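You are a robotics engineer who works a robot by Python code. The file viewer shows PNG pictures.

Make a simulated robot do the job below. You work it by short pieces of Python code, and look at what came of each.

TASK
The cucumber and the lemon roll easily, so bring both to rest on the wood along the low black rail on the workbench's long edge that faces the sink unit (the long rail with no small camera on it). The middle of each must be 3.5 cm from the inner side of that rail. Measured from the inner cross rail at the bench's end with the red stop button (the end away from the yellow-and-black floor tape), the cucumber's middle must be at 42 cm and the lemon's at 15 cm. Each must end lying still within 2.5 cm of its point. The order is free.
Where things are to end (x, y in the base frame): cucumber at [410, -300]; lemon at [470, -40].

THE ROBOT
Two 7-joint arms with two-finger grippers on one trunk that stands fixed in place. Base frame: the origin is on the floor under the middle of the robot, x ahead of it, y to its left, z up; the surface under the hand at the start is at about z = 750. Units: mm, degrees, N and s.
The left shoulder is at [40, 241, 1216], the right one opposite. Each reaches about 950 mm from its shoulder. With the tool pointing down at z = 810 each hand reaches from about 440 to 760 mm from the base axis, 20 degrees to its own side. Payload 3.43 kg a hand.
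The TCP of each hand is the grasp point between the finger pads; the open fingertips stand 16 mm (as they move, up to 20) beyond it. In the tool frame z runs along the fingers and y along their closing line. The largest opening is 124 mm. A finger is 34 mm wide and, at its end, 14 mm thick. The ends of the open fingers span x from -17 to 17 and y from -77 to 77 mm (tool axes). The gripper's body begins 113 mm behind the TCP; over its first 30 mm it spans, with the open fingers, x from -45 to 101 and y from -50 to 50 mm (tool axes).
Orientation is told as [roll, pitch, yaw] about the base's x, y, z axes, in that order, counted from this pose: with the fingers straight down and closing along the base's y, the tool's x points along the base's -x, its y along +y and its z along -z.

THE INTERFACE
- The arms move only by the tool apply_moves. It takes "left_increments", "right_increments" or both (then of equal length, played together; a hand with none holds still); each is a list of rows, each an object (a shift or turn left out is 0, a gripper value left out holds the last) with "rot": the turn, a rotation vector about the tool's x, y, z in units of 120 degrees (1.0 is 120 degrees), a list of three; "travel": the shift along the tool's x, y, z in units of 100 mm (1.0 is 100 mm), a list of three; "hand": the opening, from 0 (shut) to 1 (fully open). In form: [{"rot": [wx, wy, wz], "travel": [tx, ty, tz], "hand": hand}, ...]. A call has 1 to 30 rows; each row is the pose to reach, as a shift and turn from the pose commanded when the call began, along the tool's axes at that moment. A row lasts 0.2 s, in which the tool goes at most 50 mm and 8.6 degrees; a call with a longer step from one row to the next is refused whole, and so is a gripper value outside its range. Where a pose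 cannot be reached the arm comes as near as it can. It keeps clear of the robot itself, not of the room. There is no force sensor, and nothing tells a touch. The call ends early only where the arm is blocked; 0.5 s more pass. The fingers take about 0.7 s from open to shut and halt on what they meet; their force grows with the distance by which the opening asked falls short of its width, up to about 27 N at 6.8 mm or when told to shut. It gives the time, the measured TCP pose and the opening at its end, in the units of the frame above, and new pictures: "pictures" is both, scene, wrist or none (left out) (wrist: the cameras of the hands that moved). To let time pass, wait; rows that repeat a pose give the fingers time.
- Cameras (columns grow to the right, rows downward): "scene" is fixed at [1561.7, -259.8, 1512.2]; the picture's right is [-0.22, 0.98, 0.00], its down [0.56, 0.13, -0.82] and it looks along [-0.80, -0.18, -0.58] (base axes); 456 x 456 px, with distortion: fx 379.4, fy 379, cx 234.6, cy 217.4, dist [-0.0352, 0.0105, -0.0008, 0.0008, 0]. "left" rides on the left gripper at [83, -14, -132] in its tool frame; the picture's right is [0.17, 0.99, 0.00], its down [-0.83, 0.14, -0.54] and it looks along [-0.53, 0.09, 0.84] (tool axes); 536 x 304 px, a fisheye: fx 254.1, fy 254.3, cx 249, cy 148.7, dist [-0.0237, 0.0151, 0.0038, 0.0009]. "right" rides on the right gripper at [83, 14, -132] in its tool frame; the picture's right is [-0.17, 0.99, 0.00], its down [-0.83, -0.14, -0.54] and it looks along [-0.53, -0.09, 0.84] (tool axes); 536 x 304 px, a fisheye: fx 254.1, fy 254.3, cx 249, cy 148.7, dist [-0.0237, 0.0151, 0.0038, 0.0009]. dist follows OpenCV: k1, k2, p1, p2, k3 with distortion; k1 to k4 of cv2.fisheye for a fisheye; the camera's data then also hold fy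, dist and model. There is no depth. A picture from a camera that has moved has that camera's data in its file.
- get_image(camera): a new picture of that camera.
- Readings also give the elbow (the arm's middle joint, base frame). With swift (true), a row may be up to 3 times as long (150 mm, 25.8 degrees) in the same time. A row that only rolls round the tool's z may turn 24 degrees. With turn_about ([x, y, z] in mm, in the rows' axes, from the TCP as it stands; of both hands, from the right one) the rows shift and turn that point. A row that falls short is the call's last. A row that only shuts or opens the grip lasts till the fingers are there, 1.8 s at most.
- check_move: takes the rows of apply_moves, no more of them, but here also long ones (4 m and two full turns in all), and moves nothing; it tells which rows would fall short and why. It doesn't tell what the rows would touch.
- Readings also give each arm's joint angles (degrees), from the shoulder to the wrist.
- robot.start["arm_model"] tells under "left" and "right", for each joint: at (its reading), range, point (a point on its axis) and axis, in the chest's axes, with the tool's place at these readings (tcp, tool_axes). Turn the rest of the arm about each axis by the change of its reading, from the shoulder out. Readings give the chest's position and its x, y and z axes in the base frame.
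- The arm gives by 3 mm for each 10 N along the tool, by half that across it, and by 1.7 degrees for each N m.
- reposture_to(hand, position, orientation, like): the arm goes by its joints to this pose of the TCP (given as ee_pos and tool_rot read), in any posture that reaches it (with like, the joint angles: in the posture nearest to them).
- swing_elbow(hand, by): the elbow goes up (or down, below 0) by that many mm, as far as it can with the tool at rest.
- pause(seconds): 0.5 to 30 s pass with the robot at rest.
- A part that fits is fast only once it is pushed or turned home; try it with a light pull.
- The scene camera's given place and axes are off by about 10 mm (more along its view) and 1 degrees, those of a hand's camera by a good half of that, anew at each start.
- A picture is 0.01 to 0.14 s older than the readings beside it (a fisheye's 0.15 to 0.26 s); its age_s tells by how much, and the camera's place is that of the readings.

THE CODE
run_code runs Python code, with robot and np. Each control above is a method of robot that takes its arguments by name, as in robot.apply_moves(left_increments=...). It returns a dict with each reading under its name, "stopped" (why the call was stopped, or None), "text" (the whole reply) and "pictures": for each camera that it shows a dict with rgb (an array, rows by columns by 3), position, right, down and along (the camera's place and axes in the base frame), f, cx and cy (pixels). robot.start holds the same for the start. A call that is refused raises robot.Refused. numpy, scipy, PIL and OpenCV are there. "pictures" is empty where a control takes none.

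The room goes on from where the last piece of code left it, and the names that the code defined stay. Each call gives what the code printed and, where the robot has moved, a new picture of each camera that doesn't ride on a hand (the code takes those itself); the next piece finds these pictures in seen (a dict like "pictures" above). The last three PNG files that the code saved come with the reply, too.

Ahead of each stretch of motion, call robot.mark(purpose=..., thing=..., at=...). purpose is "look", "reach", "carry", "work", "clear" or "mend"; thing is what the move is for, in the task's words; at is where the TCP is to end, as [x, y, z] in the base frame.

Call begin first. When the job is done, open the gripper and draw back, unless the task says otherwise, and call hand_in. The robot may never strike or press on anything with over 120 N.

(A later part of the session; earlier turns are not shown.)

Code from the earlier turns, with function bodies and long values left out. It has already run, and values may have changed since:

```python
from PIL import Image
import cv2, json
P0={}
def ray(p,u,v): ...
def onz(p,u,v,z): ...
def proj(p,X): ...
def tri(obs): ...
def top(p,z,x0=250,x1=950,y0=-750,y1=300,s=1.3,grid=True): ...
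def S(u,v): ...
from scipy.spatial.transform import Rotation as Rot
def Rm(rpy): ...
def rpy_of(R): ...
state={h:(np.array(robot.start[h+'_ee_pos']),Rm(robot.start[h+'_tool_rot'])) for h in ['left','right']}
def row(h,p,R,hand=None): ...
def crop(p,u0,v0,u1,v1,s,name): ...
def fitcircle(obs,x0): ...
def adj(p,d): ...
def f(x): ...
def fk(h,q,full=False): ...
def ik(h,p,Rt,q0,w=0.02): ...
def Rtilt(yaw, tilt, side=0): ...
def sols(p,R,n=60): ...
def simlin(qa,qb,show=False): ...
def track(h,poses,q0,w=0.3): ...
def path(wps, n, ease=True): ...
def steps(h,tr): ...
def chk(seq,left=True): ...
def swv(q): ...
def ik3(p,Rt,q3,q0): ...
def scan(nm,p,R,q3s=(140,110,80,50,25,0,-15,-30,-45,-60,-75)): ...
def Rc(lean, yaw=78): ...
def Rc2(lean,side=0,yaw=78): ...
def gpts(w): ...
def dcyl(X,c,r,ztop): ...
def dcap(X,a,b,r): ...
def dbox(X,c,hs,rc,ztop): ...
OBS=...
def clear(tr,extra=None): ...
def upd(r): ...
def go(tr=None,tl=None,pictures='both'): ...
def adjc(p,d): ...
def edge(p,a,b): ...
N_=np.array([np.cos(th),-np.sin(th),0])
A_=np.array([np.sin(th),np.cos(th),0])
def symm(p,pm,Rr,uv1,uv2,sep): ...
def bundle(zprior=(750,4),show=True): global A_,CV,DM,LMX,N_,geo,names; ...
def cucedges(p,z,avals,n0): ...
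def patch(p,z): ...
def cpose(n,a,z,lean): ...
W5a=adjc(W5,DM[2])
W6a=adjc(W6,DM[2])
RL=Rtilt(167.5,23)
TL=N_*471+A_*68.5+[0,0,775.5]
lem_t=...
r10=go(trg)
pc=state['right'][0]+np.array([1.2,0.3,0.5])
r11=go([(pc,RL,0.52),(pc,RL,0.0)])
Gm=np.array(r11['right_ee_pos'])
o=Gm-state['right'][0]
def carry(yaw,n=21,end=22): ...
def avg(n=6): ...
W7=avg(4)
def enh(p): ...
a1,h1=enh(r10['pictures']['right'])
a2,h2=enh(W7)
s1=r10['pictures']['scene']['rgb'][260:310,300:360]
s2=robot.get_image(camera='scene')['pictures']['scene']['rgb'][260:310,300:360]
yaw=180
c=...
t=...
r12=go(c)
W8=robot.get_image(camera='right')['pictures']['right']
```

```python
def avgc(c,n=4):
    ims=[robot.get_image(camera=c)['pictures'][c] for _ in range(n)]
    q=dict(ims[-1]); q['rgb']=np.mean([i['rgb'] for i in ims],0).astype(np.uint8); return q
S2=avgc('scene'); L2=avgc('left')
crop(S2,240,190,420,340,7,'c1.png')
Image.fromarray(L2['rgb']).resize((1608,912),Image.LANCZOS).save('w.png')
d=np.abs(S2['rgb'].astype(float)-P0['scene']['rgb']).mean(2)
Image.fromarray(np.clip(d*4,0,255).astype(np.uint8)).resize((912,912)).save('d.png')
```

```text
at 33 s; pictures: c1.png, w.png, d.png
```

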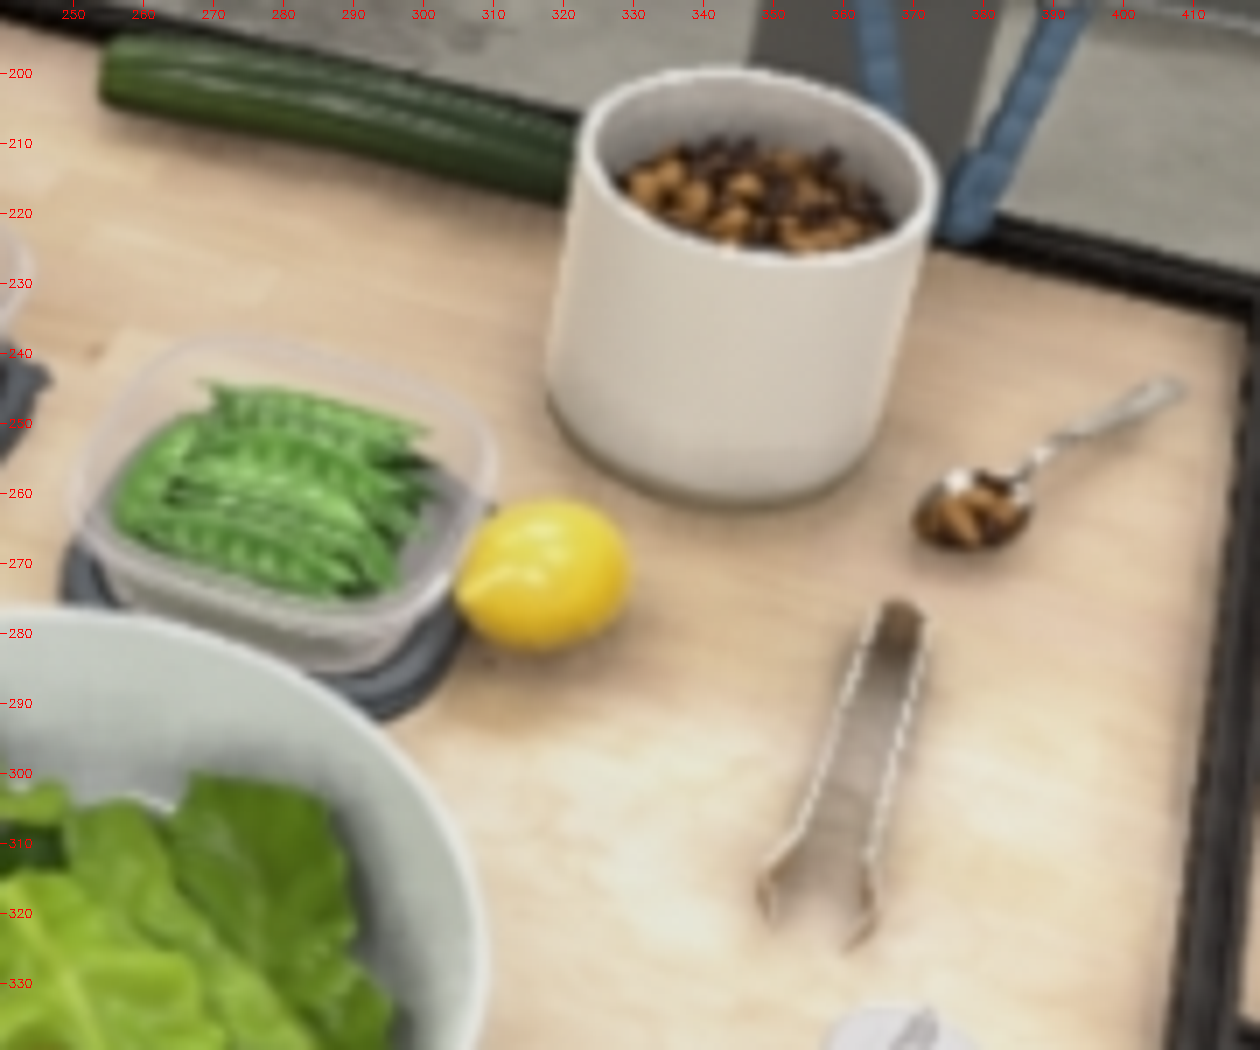

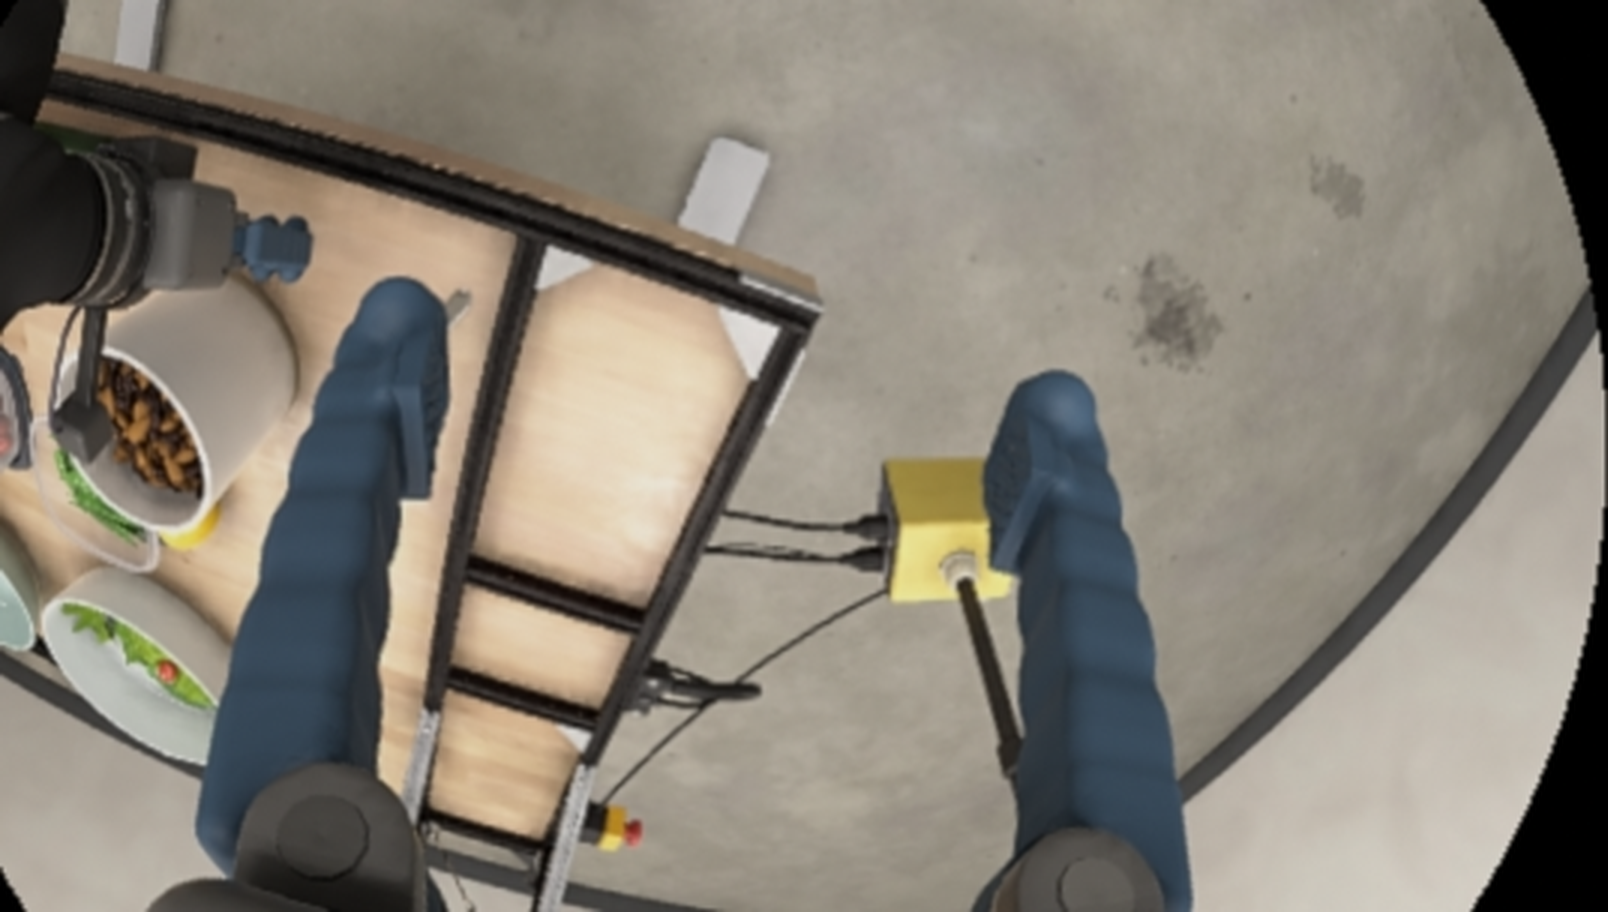

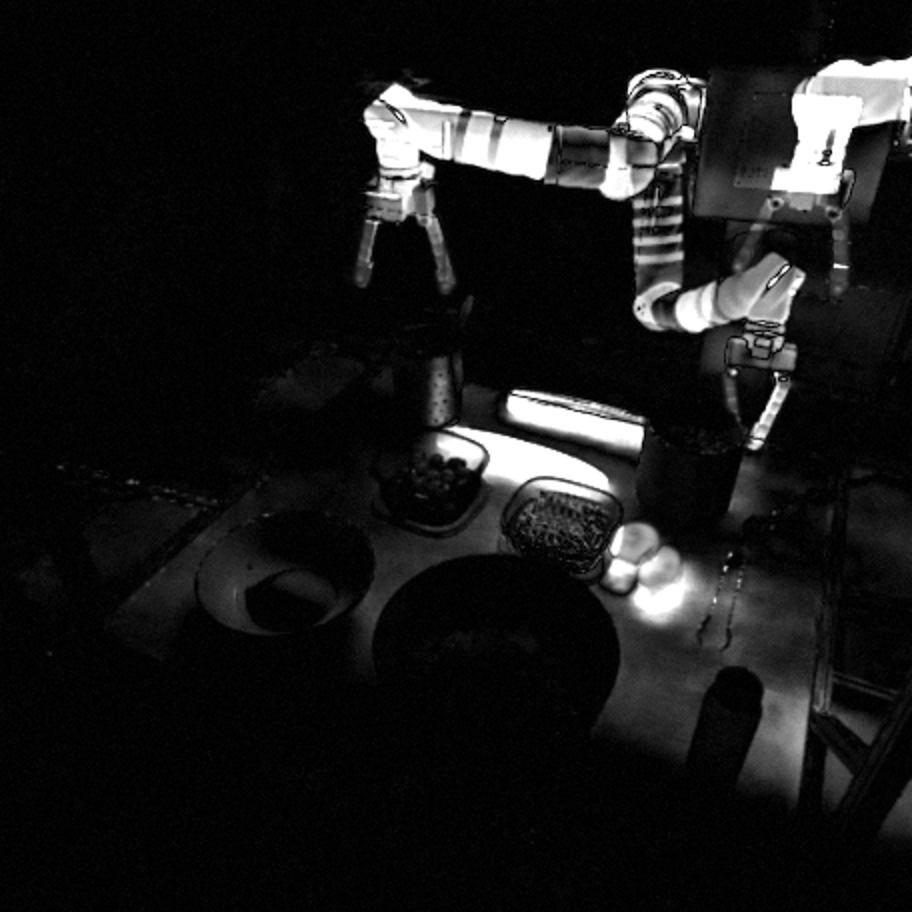

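```python
S2a=adjc(S2,DM[0]); L2a=adjc(L2,DM[1])
c0=onz(S2a,317.6,271.3,775); print('centre',c0, 'ref',onz(CV['scene'],329.8,285.5,775))
for z in (763,770,777,784): print('tip',z,onz(S2a,304.6,275.3,z))
Image.fromarray(top(S2a,775,x0=620,x1=860,y0=-320,y1=-80,s=4)).save('t1.png')
Image.fromarray(top(L2a,775,x0=620,x1=860,y0=-320,y1=-80,s=4)).save('t2.png')
Image.fromarray(np.hstack([top(adjc(W7,DM[2]),800,x0=640,x1=840,y0=-300,y1=-160,s=4),top(W6a,800,x0=640,x1=840,y0=-300,y1=-160,s=4)])).save('t3.png')
```

```text
centre [ 741.13435594 -200.08833109  775.        ] ref [ 790.82835593 -165.48243444  775.        ]
tip 763 [ 752.30854685 -234.48245523  763.        ]
tip 770 [ 759.88181235 -234.71055222  770.        ]
tip 777 [ 767.45507785 -234.9386492   777.        ]
tip 784 [ 775.02834334 -235.16674619  784.        ]
at 33 s; pictures: t1.png, t2.png, t3.png
```

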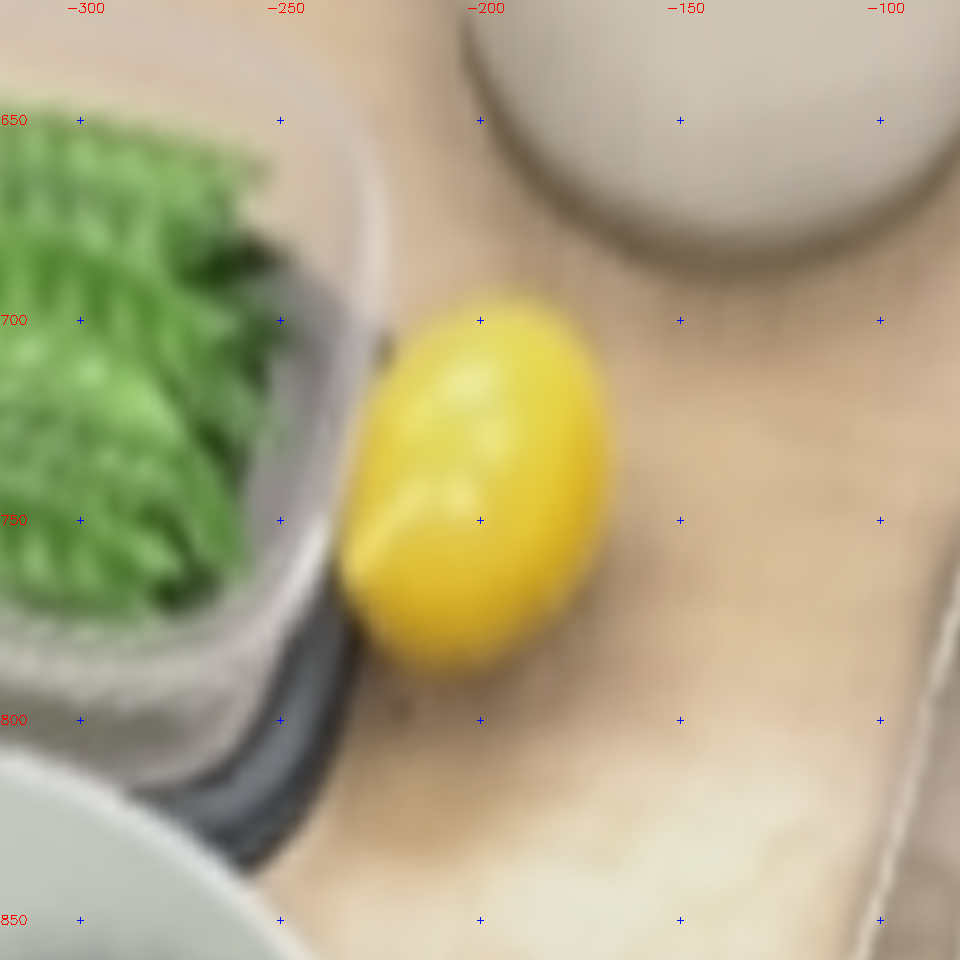

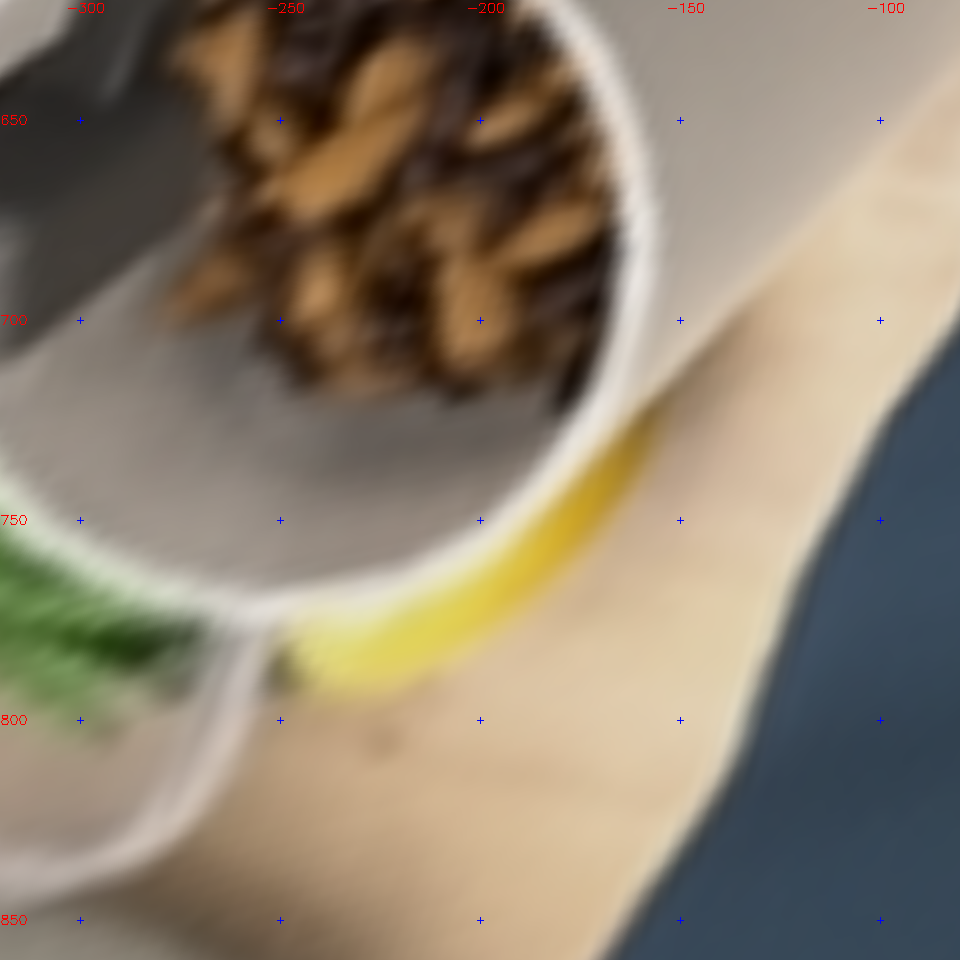

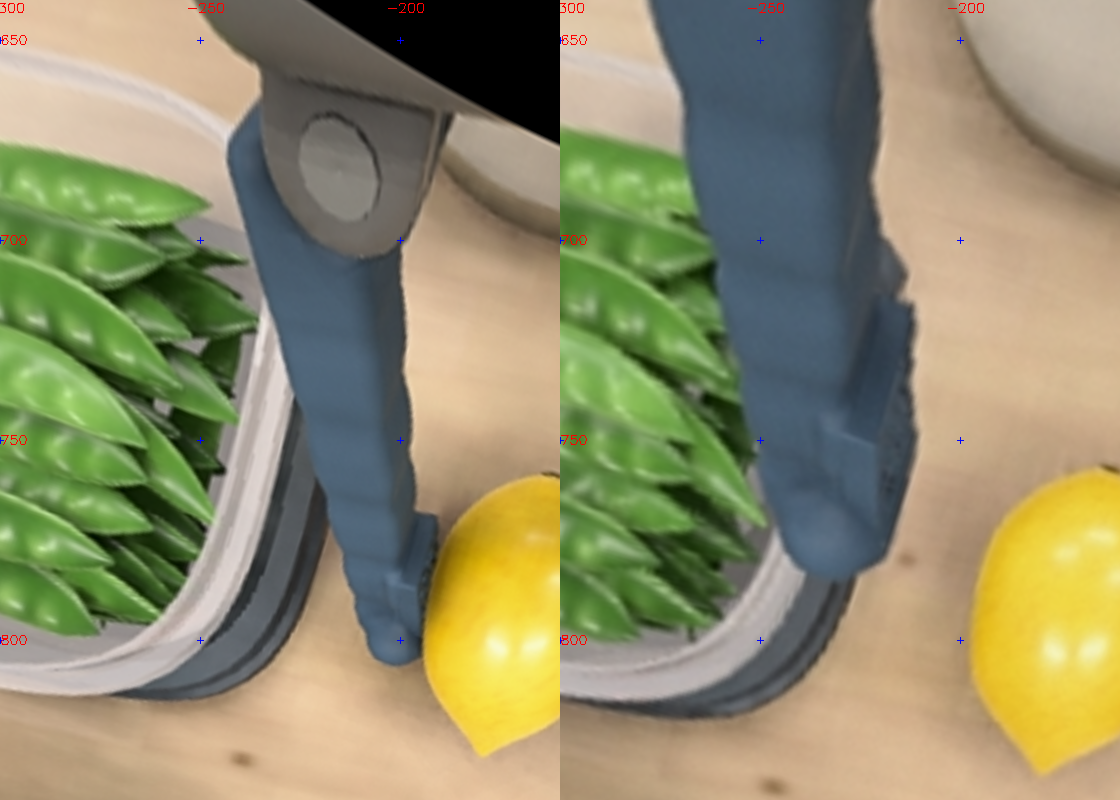

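```python
def gpts2(w):
    pts=[]
    for z in (18,14,8,2,-8,-18,-30,-45,-60,-80,-100):
        t=(z+100)/110; yo=(w/2+14)*min(t,1)+54*(1-min(t,1))+(1.5 if z<0 else 0); yi=w/2 if z>=-18 else yo-17
        if z==18: yo-=5
        hx=np.interp(z,[-18,2,14,18],[12,17,17,13])
        for x in (-hx,0,hx):
            for s in (-1,1): pts+=[(x,s*yo,z),(x,s*yi,z)]
    for z in (-100,-113,-128,-143):
        for x in (-25,0,25):
            for y in np.linspace(-52,52,5): pts.append((x,y,z))
    for z in (-113,-143):
        for y in (-50,0,50): pts.append((-45,y,z))
        for x in (60,101):
            for y in (-10,35): pts.append((x,y,z))
    for z in (-160,-180,-200,-225,-250):
        for a in np.linspace(0,2*np.pi,12,endpoint=False): pts.append((46*np.cos(a),46*np.sin(a),z))
    return np.array(pts)
W7a=adjc(W7,DM[2])
rim=np.array([onz(W7a,*S(u,v),803) for u,v in [(1115,420),(1122,320),(1140,235),(1200,160),(1120,520)]]); lid=np.array([onz(W7a,*S(u,v),752) for u,v in [(1037,350),(1045,270),(1090,195),(1150,165)]])
print('rim a,n',np.c_[rim@A_,rim@N_].round()); print('lid a,n',np.c_[lid@A_,lid@N_].round())
W1a=CV['W1']; print('tab',LMX['tab']@A_,LMX['tab']@N_)
print('lemon a,n',np.array([741,-199,0])@A_,np.array([741,-199,0])@N_)
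Image.fromarray(np.hstack([top(W5a,803,x0=620,x1=840,y0=-330,y1=-160,s=4),top(S2a,803,x0=620,x1=840,y0=-330,y1=-160,s=4)])).save('t3.png')
```

```text
rim a,n [[-57. 806.]
 [-60. 824.]
 [-66. 839.]
 [-82. 853.]
 [-57. 787.]]
lid a,n [[-59. 816.]
 [-64. 835.]
 [-79. 853.]
 [-98. 860.]]
tab -65.17683093769567 704.8811339069034
lemon a,n -30.489420093858065 766.6501126735326
at 33 s; pictures: t3.png
```

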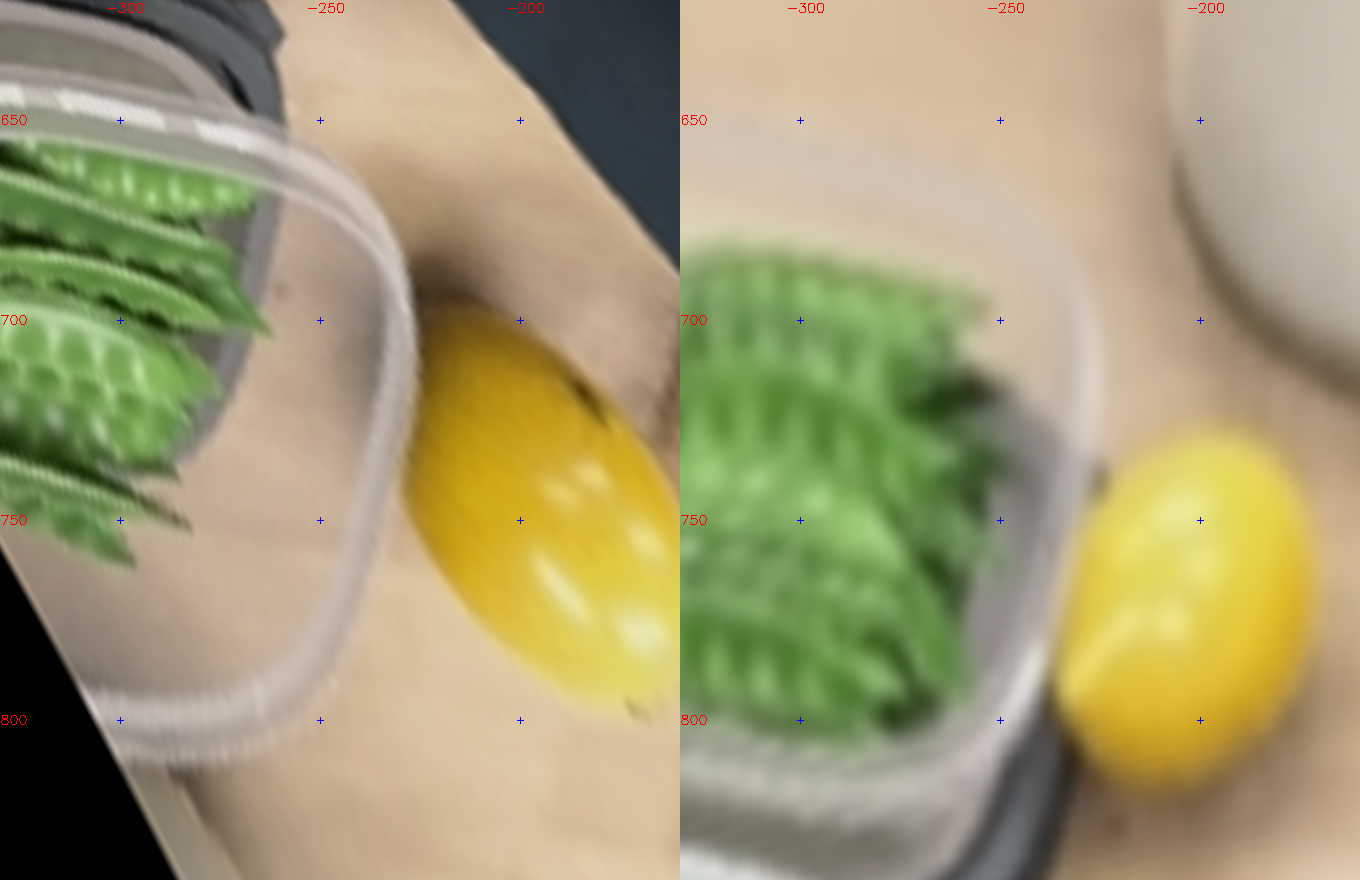

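```python
def Rl(yaw,lean,az=0):
    # hand yaw, fingers leaning by `lean` toward azimuth az
    ax=np.array([np.sin(np.radians(az)),-np.cos(np.radians(az)),0])
    return Rot.from_rotvec(lean*ax,degrees=True).as_matrix()@Rm([0,0,yaw])
print(Rl(90,12)[:,2])
cen=(-137*A_+779*N_)[:2]
OBS['pea']=lambda X:dbox(X,cen,79,40,800)
def clear(tr,extra=None,keys=('pot','pea','bowl','tom')):
    best={k:1e9 for k in keys}
    for p,R,h in tr:
        X=gpts2(h*124)@R.T+p
        if extra is not None: X=np.r_[X,extra@R.T+p]
        for k in keys: best[k]=min(best[k],round(float(OBS[k](X).min())))
    return best
for yw in (80,85,90,95):
  for ln,az in ((11,0),(13,0),(13,-20)):
    print(yw,ln,az,clear([(np.array([741,-198,778.]),Rl(yw,ln,az),0.66)]),ik3(np.array([741,-198,778.]),Rl(yw,ln,az),-5,np.array([60,-8,0,25,147,85,80.]))[0].round())
o=np.array(r12['right_ee_pos'])-state['right'][0]
PRE=np.array([738,-196,872.]); RPRE=Rl(88,9)
tr=path([(*state['right'],0.0),(np.array([478,-36,875.]),Rtilt(178,27),0.15),(np.array([520,-60,935.]),Rl(165,30,0),0.35),(np.array([610,-125,948.]),Rl(135,27,0),0.55),(np.array([705,-180,925.]),Rl(103,15,0),0.64),(PRE,RPRE,0.66)],20)
print(steps('right',tr),clear(tr))
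print(robot.check_move(right_increments=[row('right',*x) for x in tr+[(np.array([741,-198,778.]),Rl(88,12),0.66)]])['text'])
```

```text
[ 0.20791169  0.         -0.9781476 ]
80 11 0 {'pot': 19, 'pea': 11, 'bowl': 88, 'tom': 148} [ 56.  -2.  -5.  36. 152.  97.  75.]
80 13 0 {'pot': 16, 'pea': 11, 'bowl': 88, 'tom': 147} [ 53.  -2.  -5.  41. 152.  98.  75.]
80 13 -20 {'pot': 14, 'pea': 10, 'bowl': 87, 'tom': 158} [ 55.  -4.  -5.  38. 146.  97.  77.]
85 11 0 {'pot': 16, 'pea': 8, 'bowl': 89, 'tom': 146} [ 56.  -2.  -5.  36. 152.  97.  70.]
85 13 0 {'pot': 12, 'pea': 8, 'bowl': 88, 'tom': 145} [ 53.  -2.  -5.  41. 152.  98.  70.]
85 13 -20 {'pot': 13, 'pea': 6, 'bowl': 88, 'tom': 156} [ 55.  -4.  -5.  38. 146.  97.  72.]
90 11 0 {'pot': 13, 'pea': 4, 'bowl': 90, 'tom': 146} [ 56.  -2.  -5.  36. 152.  97.  65.]
90 13 0 {'pot': 9, 'pea': 4, 'bowl': 90, 'tom': 144} [ 53.  -2.  -5.  41. 152.  98.  65.]
90 13 -20 {'pot': 9, 'pea': 3, 'bowl': 90, 'tom': 155} [ 55.  -4.  -5.  38. 146.  97.  67.]
95 11 0 {'pot': 10, 'pea': 0, 'bowl': 92, 'tom': 146} [ 56.  -2.  -5.  36. 152.  97.  60.]
95 13 0 {'pot': 7, 'pea': 0, 'bowl': 92, 'tom': 144} [ 53.  -2.  -5.  41. 152.  98.  60.]
95 13 -20 {'pot': 7, 'pea': -1, 'bowl': 92, 'tom': 156} [ 55.  -4.  -5.  38. 146.  97.  62.]
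(np.float64(38.8), np.float64(6.1)) {'pot': 16, 'pea': 48, 'bowl': 98, 'tom': 206}
every row is in reach
at 33 s; pictures: scene
```

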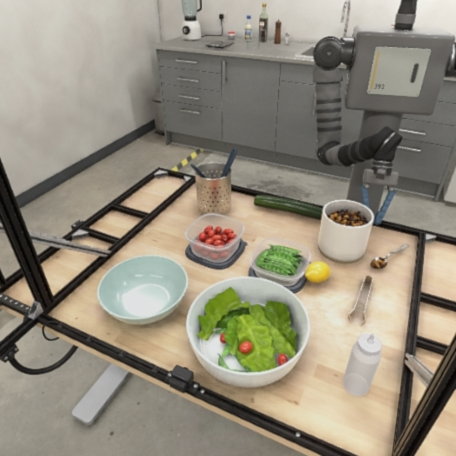

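```python
PRE=np.array([744,-197,872.]); RPRE=Rl(88,9)
tr=path([(*state['right'],0.0),(np.array([476,-35,878.]),Rtilt(178,27),0.15),(np.array([518,-58,942.]),Rl(165,30,0),0.35),(np.array([610,-125,956.]),Rl(135,27,0),0.55),(np.array([716,-184,932.]),Rl(103,15,0),0.64),(PRE,RPRE,0.66)],20)
print(steps('right',tr),[clear([x])['pot'] for x in tr])
assert clear(tr)['pot']>=20
robot.mark(purpose='mend',thing='lemon',at=[741,-198,778])
r13=go(tr,pictures='none')
W9=avg(3); Image.fromarray(W9['rgb']).resize((1608,912),Image.LANCZOS).save('w.png')
W9a=adjc(W9,DM[2])
Image.fromarray(np.hstack([top(W9a,775,x0=640,x1=840,y0=-290,y1=-120,s=4),top(W9a,797,x0=640,x1=840,y0=-290,y1=-120,s=4)])).save('t1.png')
```

```text
(np.float64(40.7), np.float64(6.1)) [45, 44, 41, 34, 38, 36, 39, 40, 41, 40, 40, 38, 35, 31, 28, 28, 29, 33, 37, 38]
NOT MOVED right hand would fall short: row 5 (row 5: the arm would meet the robot's body; short by 10.0 mm and 2.0 degrees; another posture of the arm reaches the last pose)
at 33 s; pictures: scene, w.png, t1.png
```

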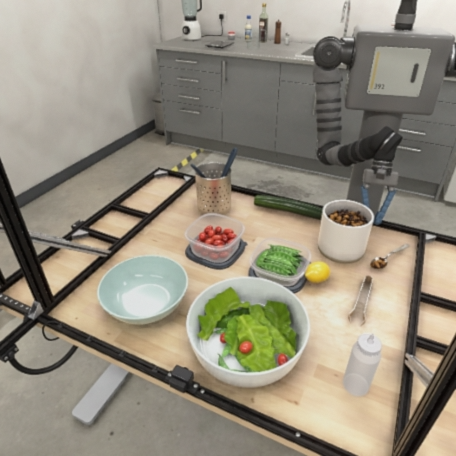

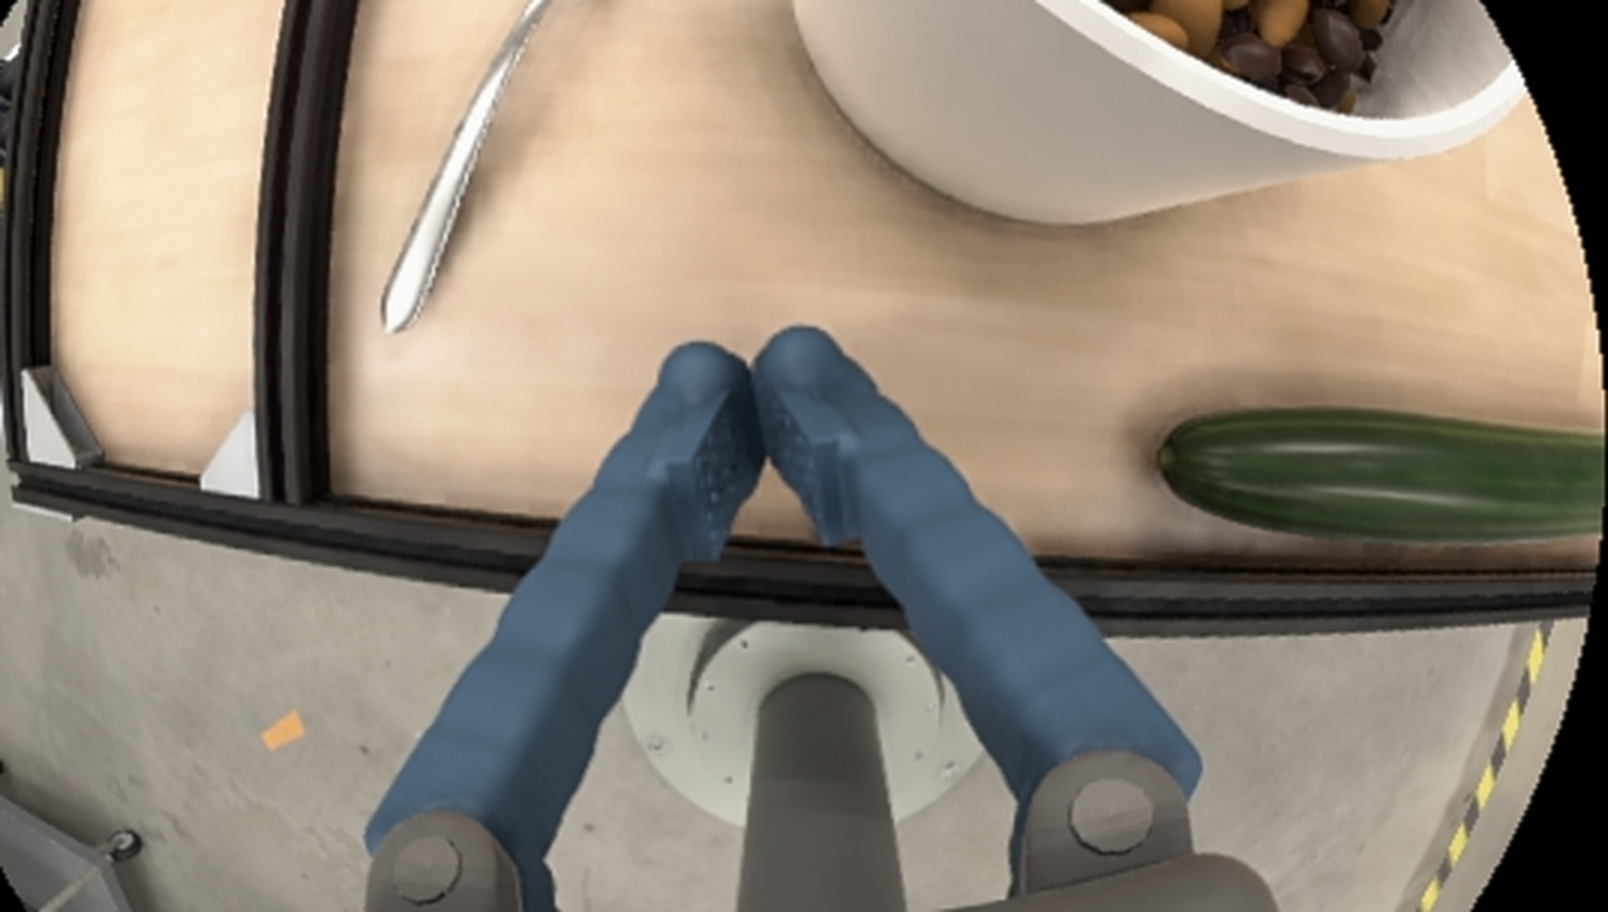

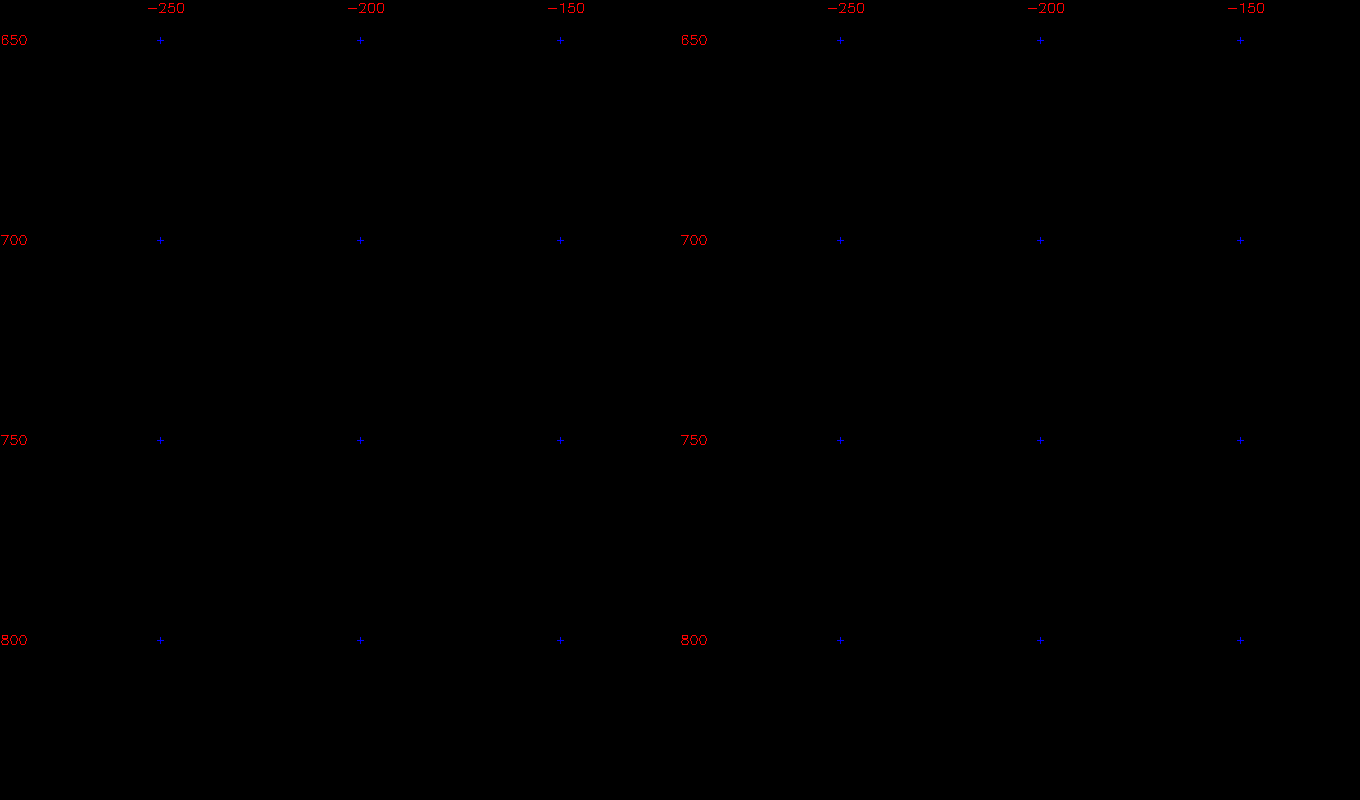

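```python
W8a=W9a
print('rail n',[round(onz(W8a,*edge(W9,(u,v-8),(u,v+5)),747)@N_,1) for u,v in [(125,166),(150,170),(170,172),(355,186),(375,187)]])
print('cross a',[round(onz(W8a,*edge(W9,(u+8,v),(u-5,v)),747)@A_,1) for u,v in [(117,15),(112,50),(110,90),(109,130),(109,155)]])
X=onz(W8a,*S(1159,460),763); print('cuc end',X@A_,X@N_)
ok=None
for az1,ln1,az2,ln2 in [(15,29,15,32),(20,30,20,33),(10,28,10,30),(25,30,25,32)]:
    tr=path([(*state['right'],0.0),(np.array([479,-36,878.]),Rl(178,ln1,az1),0.15),(np.array([522,-60,944.]),Rl(165,ln2,az2),0.35),(np.array([612,-126,957.]),Rl(135,27,5),0.55),(np.array([716,-184,932.]),Rl(103,15,0),0.64),(PRE,RPRE,0.66)],21)
    t=robot.check_move(right_increments=[row('right',*x) for x in tr])['text']; print(steps('right',tr),clear(tr),t)
    if 'every row' in t and clear(tr)['pot']>=20: ok=tr; break
if ok:
    robot.mark(purpose='mend',thing='lemon',at=[741,-198,778])
    r13=go(ok,pictures='none')
    W9=avg(3); Image.fromarray(W9['rgb']).resize((1608,912),Image.LANCZOS).save('w.png')
    W9a=adjc(W9,DM[2])
    Image.fromarray(np.hstack([top(W9a,775,x0=640,x1=840,y0=-290,y1=-120,s=4),top(W9a,797,x0=640,x1=840,y0=-290,y1=-120,s=4)])).save('t1.png')
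```

```text
rail n [np.float64(434.0), np.float64(434.3), np.float64(434.8), np.float64(434.7), np.float64(434.7)]
cross a [np.float64(215.7), np.float64(215.2), np.float64(215.2), np.float64(215.4), np.float64(215.3)]
cuc end -43.665949659017286 469.10536385876867
(np.float64(38.9), np.float64(5.7)) {'pot': 28, 'pea': 48, 'bowl': 93, 'tom': 206} every row is in reach
time: 37.9
left_ee_pos: [398.9, 240.1, 1069.1]
left_tool_rot: [-0.1, 0.0, 0.1]
left_gripper_width: 124.3
left_joint angles: [124.2, 56.5, -112.1, 126.4, -103.1, 102.6, -146.4]
left_elbow: [232.7, 530.9, 1335.8]
right_ee_pos: [742.6, -195.2, 869.0]
right_tool_rot: [-8.9, -0.2, 88.1]
right_gripper_width: 81.5
right_joint angles: [62.3, -11.4, 20.3, 42.1, 119.7, 113.2, 50.0]
right_elbow: [375.0, -181.9, 1072.9]
right joints allow a turn about the tool's z of: [120.0, -240.0]
chest position: [0.6, 1.0, 1216.3]
chest axes: [[1.0, 0.0, 0.0], [0.0, 1.0, 0.0], [0.0, 0.0, 1.0]]
at 38 s; pictures: scene, w.png, t1.png
```

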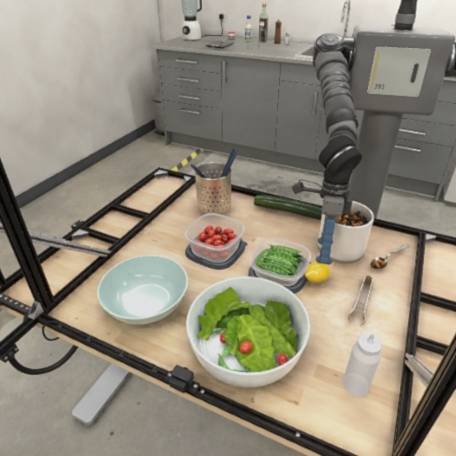

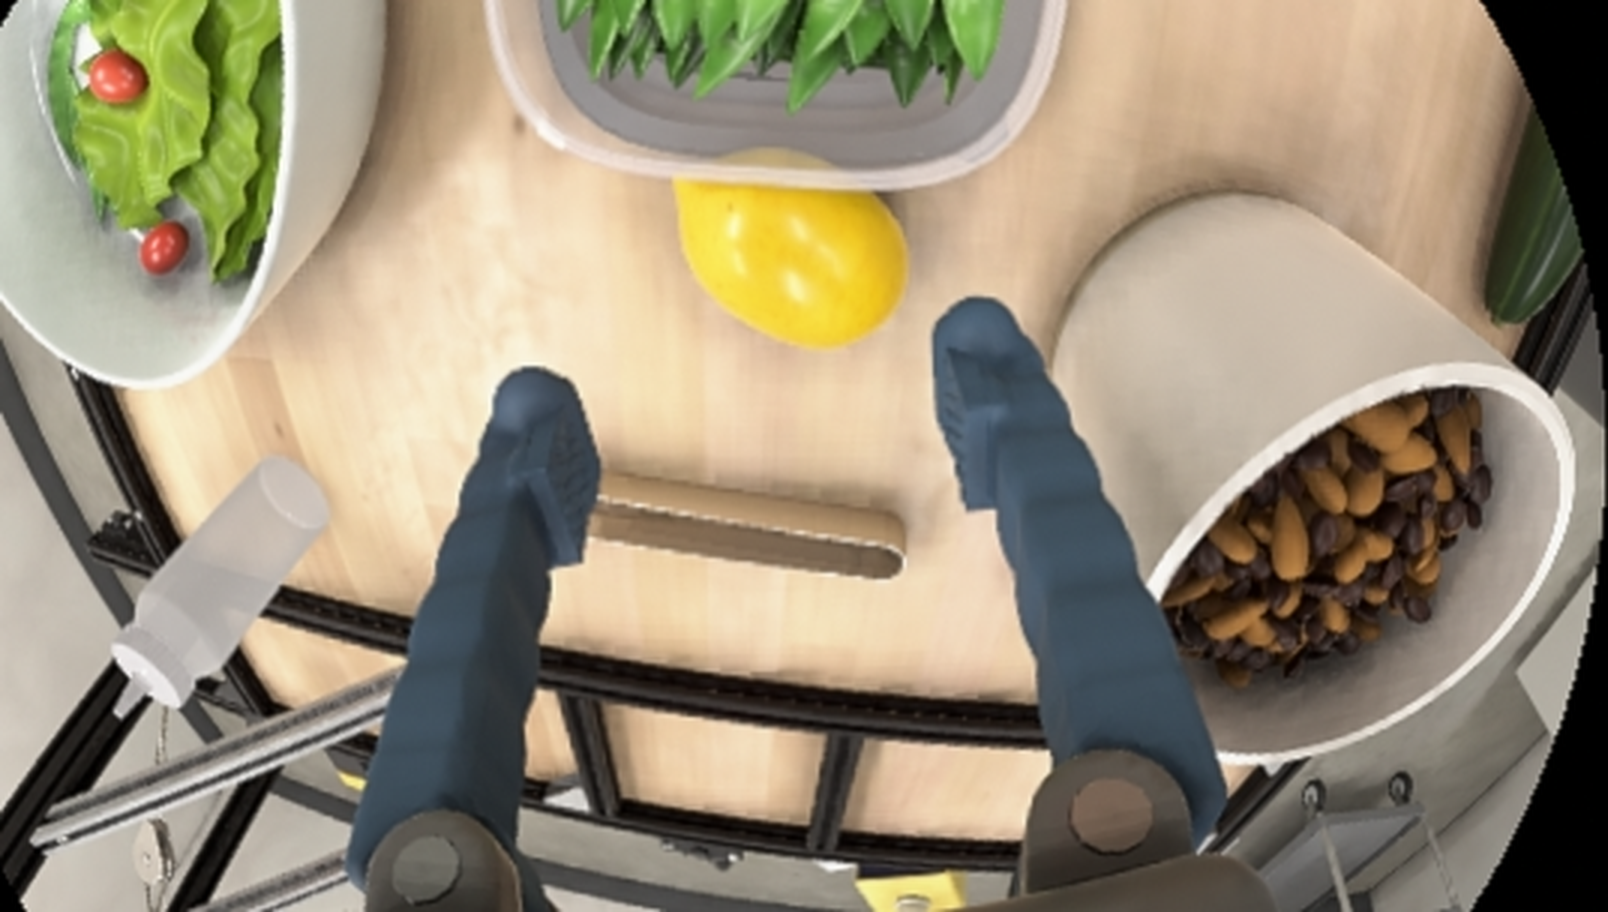

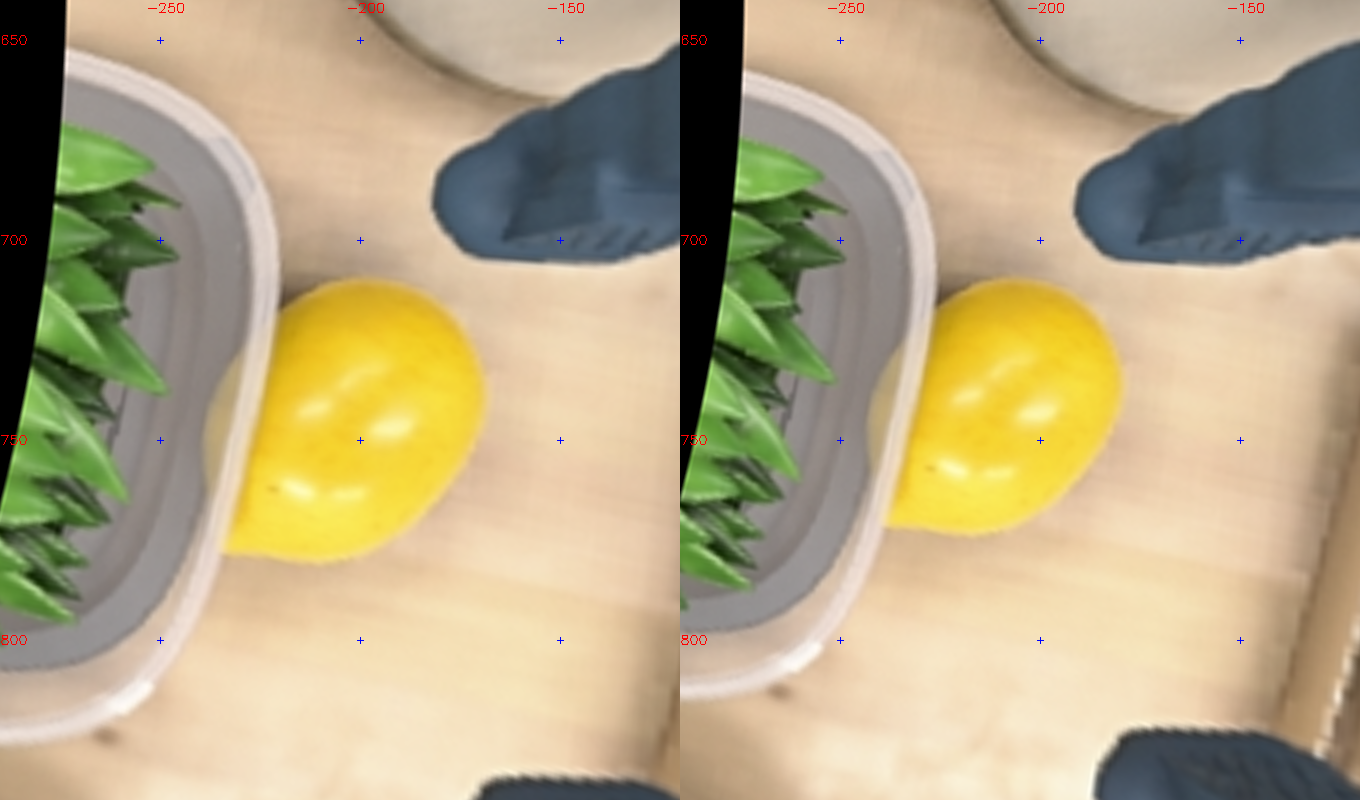

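```python
cen=(-141*A_+780*N_)[:2]
OBS['pea']=lambda X:dbox(X,cen,79,40,800)
o=np.array(r13['right_ee_pos'])-state['right'][0]; print(o)
qn=np.array(r13['right_joint angles'])
G1=np.array([744.3,-200.8,779.5]); R1=Rl(86,11)
print('grip1',clear([(G1,R1,0.68)]),track('right',[(G1,R1)],qn)[0][0].round(),(gpts2(84)@R1.T+G1)[:,2].min())
for D in [(760,-172),(770,-170),(780,-168)]:
    for dy in (0,15,30):
        for ln in (15,18,21):
            Rg2=Rl(133+dy,ln,-8); P=np.array([*D,777.]); q,e1,e2=track('right',[(P,Rg2)],qn)[0]
            if e1<0.5 and q[3]>18:
                print(D,dy,ln,'q4',round(q[3]),clear([(P,Rg2,0.64)],keys=('pot','pea')),round((gpts2(79)@Rg2.T+P)[:,2].min(),1),'| drag end',clear([(P,Rl(86+dy,ln,0),0.68)],keys=('pot','pea')),round((gpts2(84)@Rl(86+dy,ln,0).T+P)[:,2].min(),1)); break
```

```text
[-1.4  1.8 -3. ]
grip1 {'pot': 19, 'pea': 8, 'bowl': 83, 'tom': 145} [ 59. -10.  25.  34. 126.  94.  61.] 751.9501246762069
(760, -172) 0 15 q4 30 {'pot': 14, 'pea': 8} 749.1 | drag end {'pot': 20, 'pea': 38} 746.2
(760, -172) 15 15 q4 30 {'pot': 24, 'pea': 5} 751.4 | drag end {'pot': 15, 'pea': 25} 746.0
(760, -172) 30 15 q4 30 {'pot': 32, 'pea': 6} 754.3 | drag end {'pot': 11, 'pea': 14} 746.3
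(770, -170) 0 18 q4 31 {'pot': 14, 'pea': 12} 747.3 | drag end {'pot': 23, 'pea': 42} 743.9
(770, -170) 15 18 q4 31 {'pot': 22, 'pea': 9} 750.1 | drag end {'pot': 17, 'pea': 29} 743.6
(770, -170) 30 18 q4 31 {'pot': 32, 'pea': 10} 753.6 | drag end {'pot': 13, 'pea': 18} 744.0
(780, -168) 0 21 q4 31 {'pot': 13, 'pea': 16} 745.6 | drag end {'pot': 25, 'pea': 46} 741.6
(780, -168) 15 21 q4 31 {'pot': 22, 'pea': 13} 748.9 | drag end {'pot': 17, 'pea': 33} 741.4
(780, -168) 30 21 q4 31 {'pot': 33, 'pea': 14} 752.9 | drag end {'pot': 11, 'pea': 23} 741.7
at 38 s; pictures: none, as the robot has not moved
```

```python
tr=path([(*state['right'],0.66),(np.array([744,-198.5,825])-o,Rl(86.5,10.3),0.69),(G1-o,R1,0.69)],7)
print(steps('right',tr),clear([(p+o,R,h) for p,R,h in tr]))
robot.mark(purpose='mend',thing='lemon',at=G1.round().tolist())
r14=go(tr,pictures='none')
WA=avg(2); Image.fromarray(WA['rgb']).resize((1608,912),Image.LANCZOS).save('w.png')
WAa=adjc(WA,DM[2])
Image.fromarray(top(WAa,775,x0=660,x1=830,y0=-270,y1=-130,s=5)).save('t1.png')
```

```text
(np.float64(18.3), np.float64(0.8)) {'pot': 19, 'pea': 8, 'bowl': 83, 'tom': 145}
time: 39.8
left_ee_pos: [398.9, 240.1, 1069.1]
left_tool_rot: [-0.1, 0.0, 0.1]
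left_gripper_width: 124.3
left_joint angles: [124.2, 56.5, -112.1, 126.4, -103.1, 102.6, -146.4]
left_elbow: [232.7, 530.9, 1335.8]
right_ee_pos: [743.6, -202.3, 780.1]
right_tool_rot: [-11.0, -0.7, 86.3]
right_gripper_width: 85.5
right_joint angles: [59.2, -10.5, 26.4, 33.6, 125.4, 93.3, 60.6]
right_elbow: [364.7, -188.3, 1053.9]
right joints allow a turn about the tool's z of: [110.0, -240.0]
chest position: [0.6, 1.0, 1216.3]
chest axes: [[1.0, 0.0, 0.0], [0.0, 1.0, 0.0], [0.0, 0.0, 1.0]]
at 40 s; pictures: scene, w.png, t1.png
```

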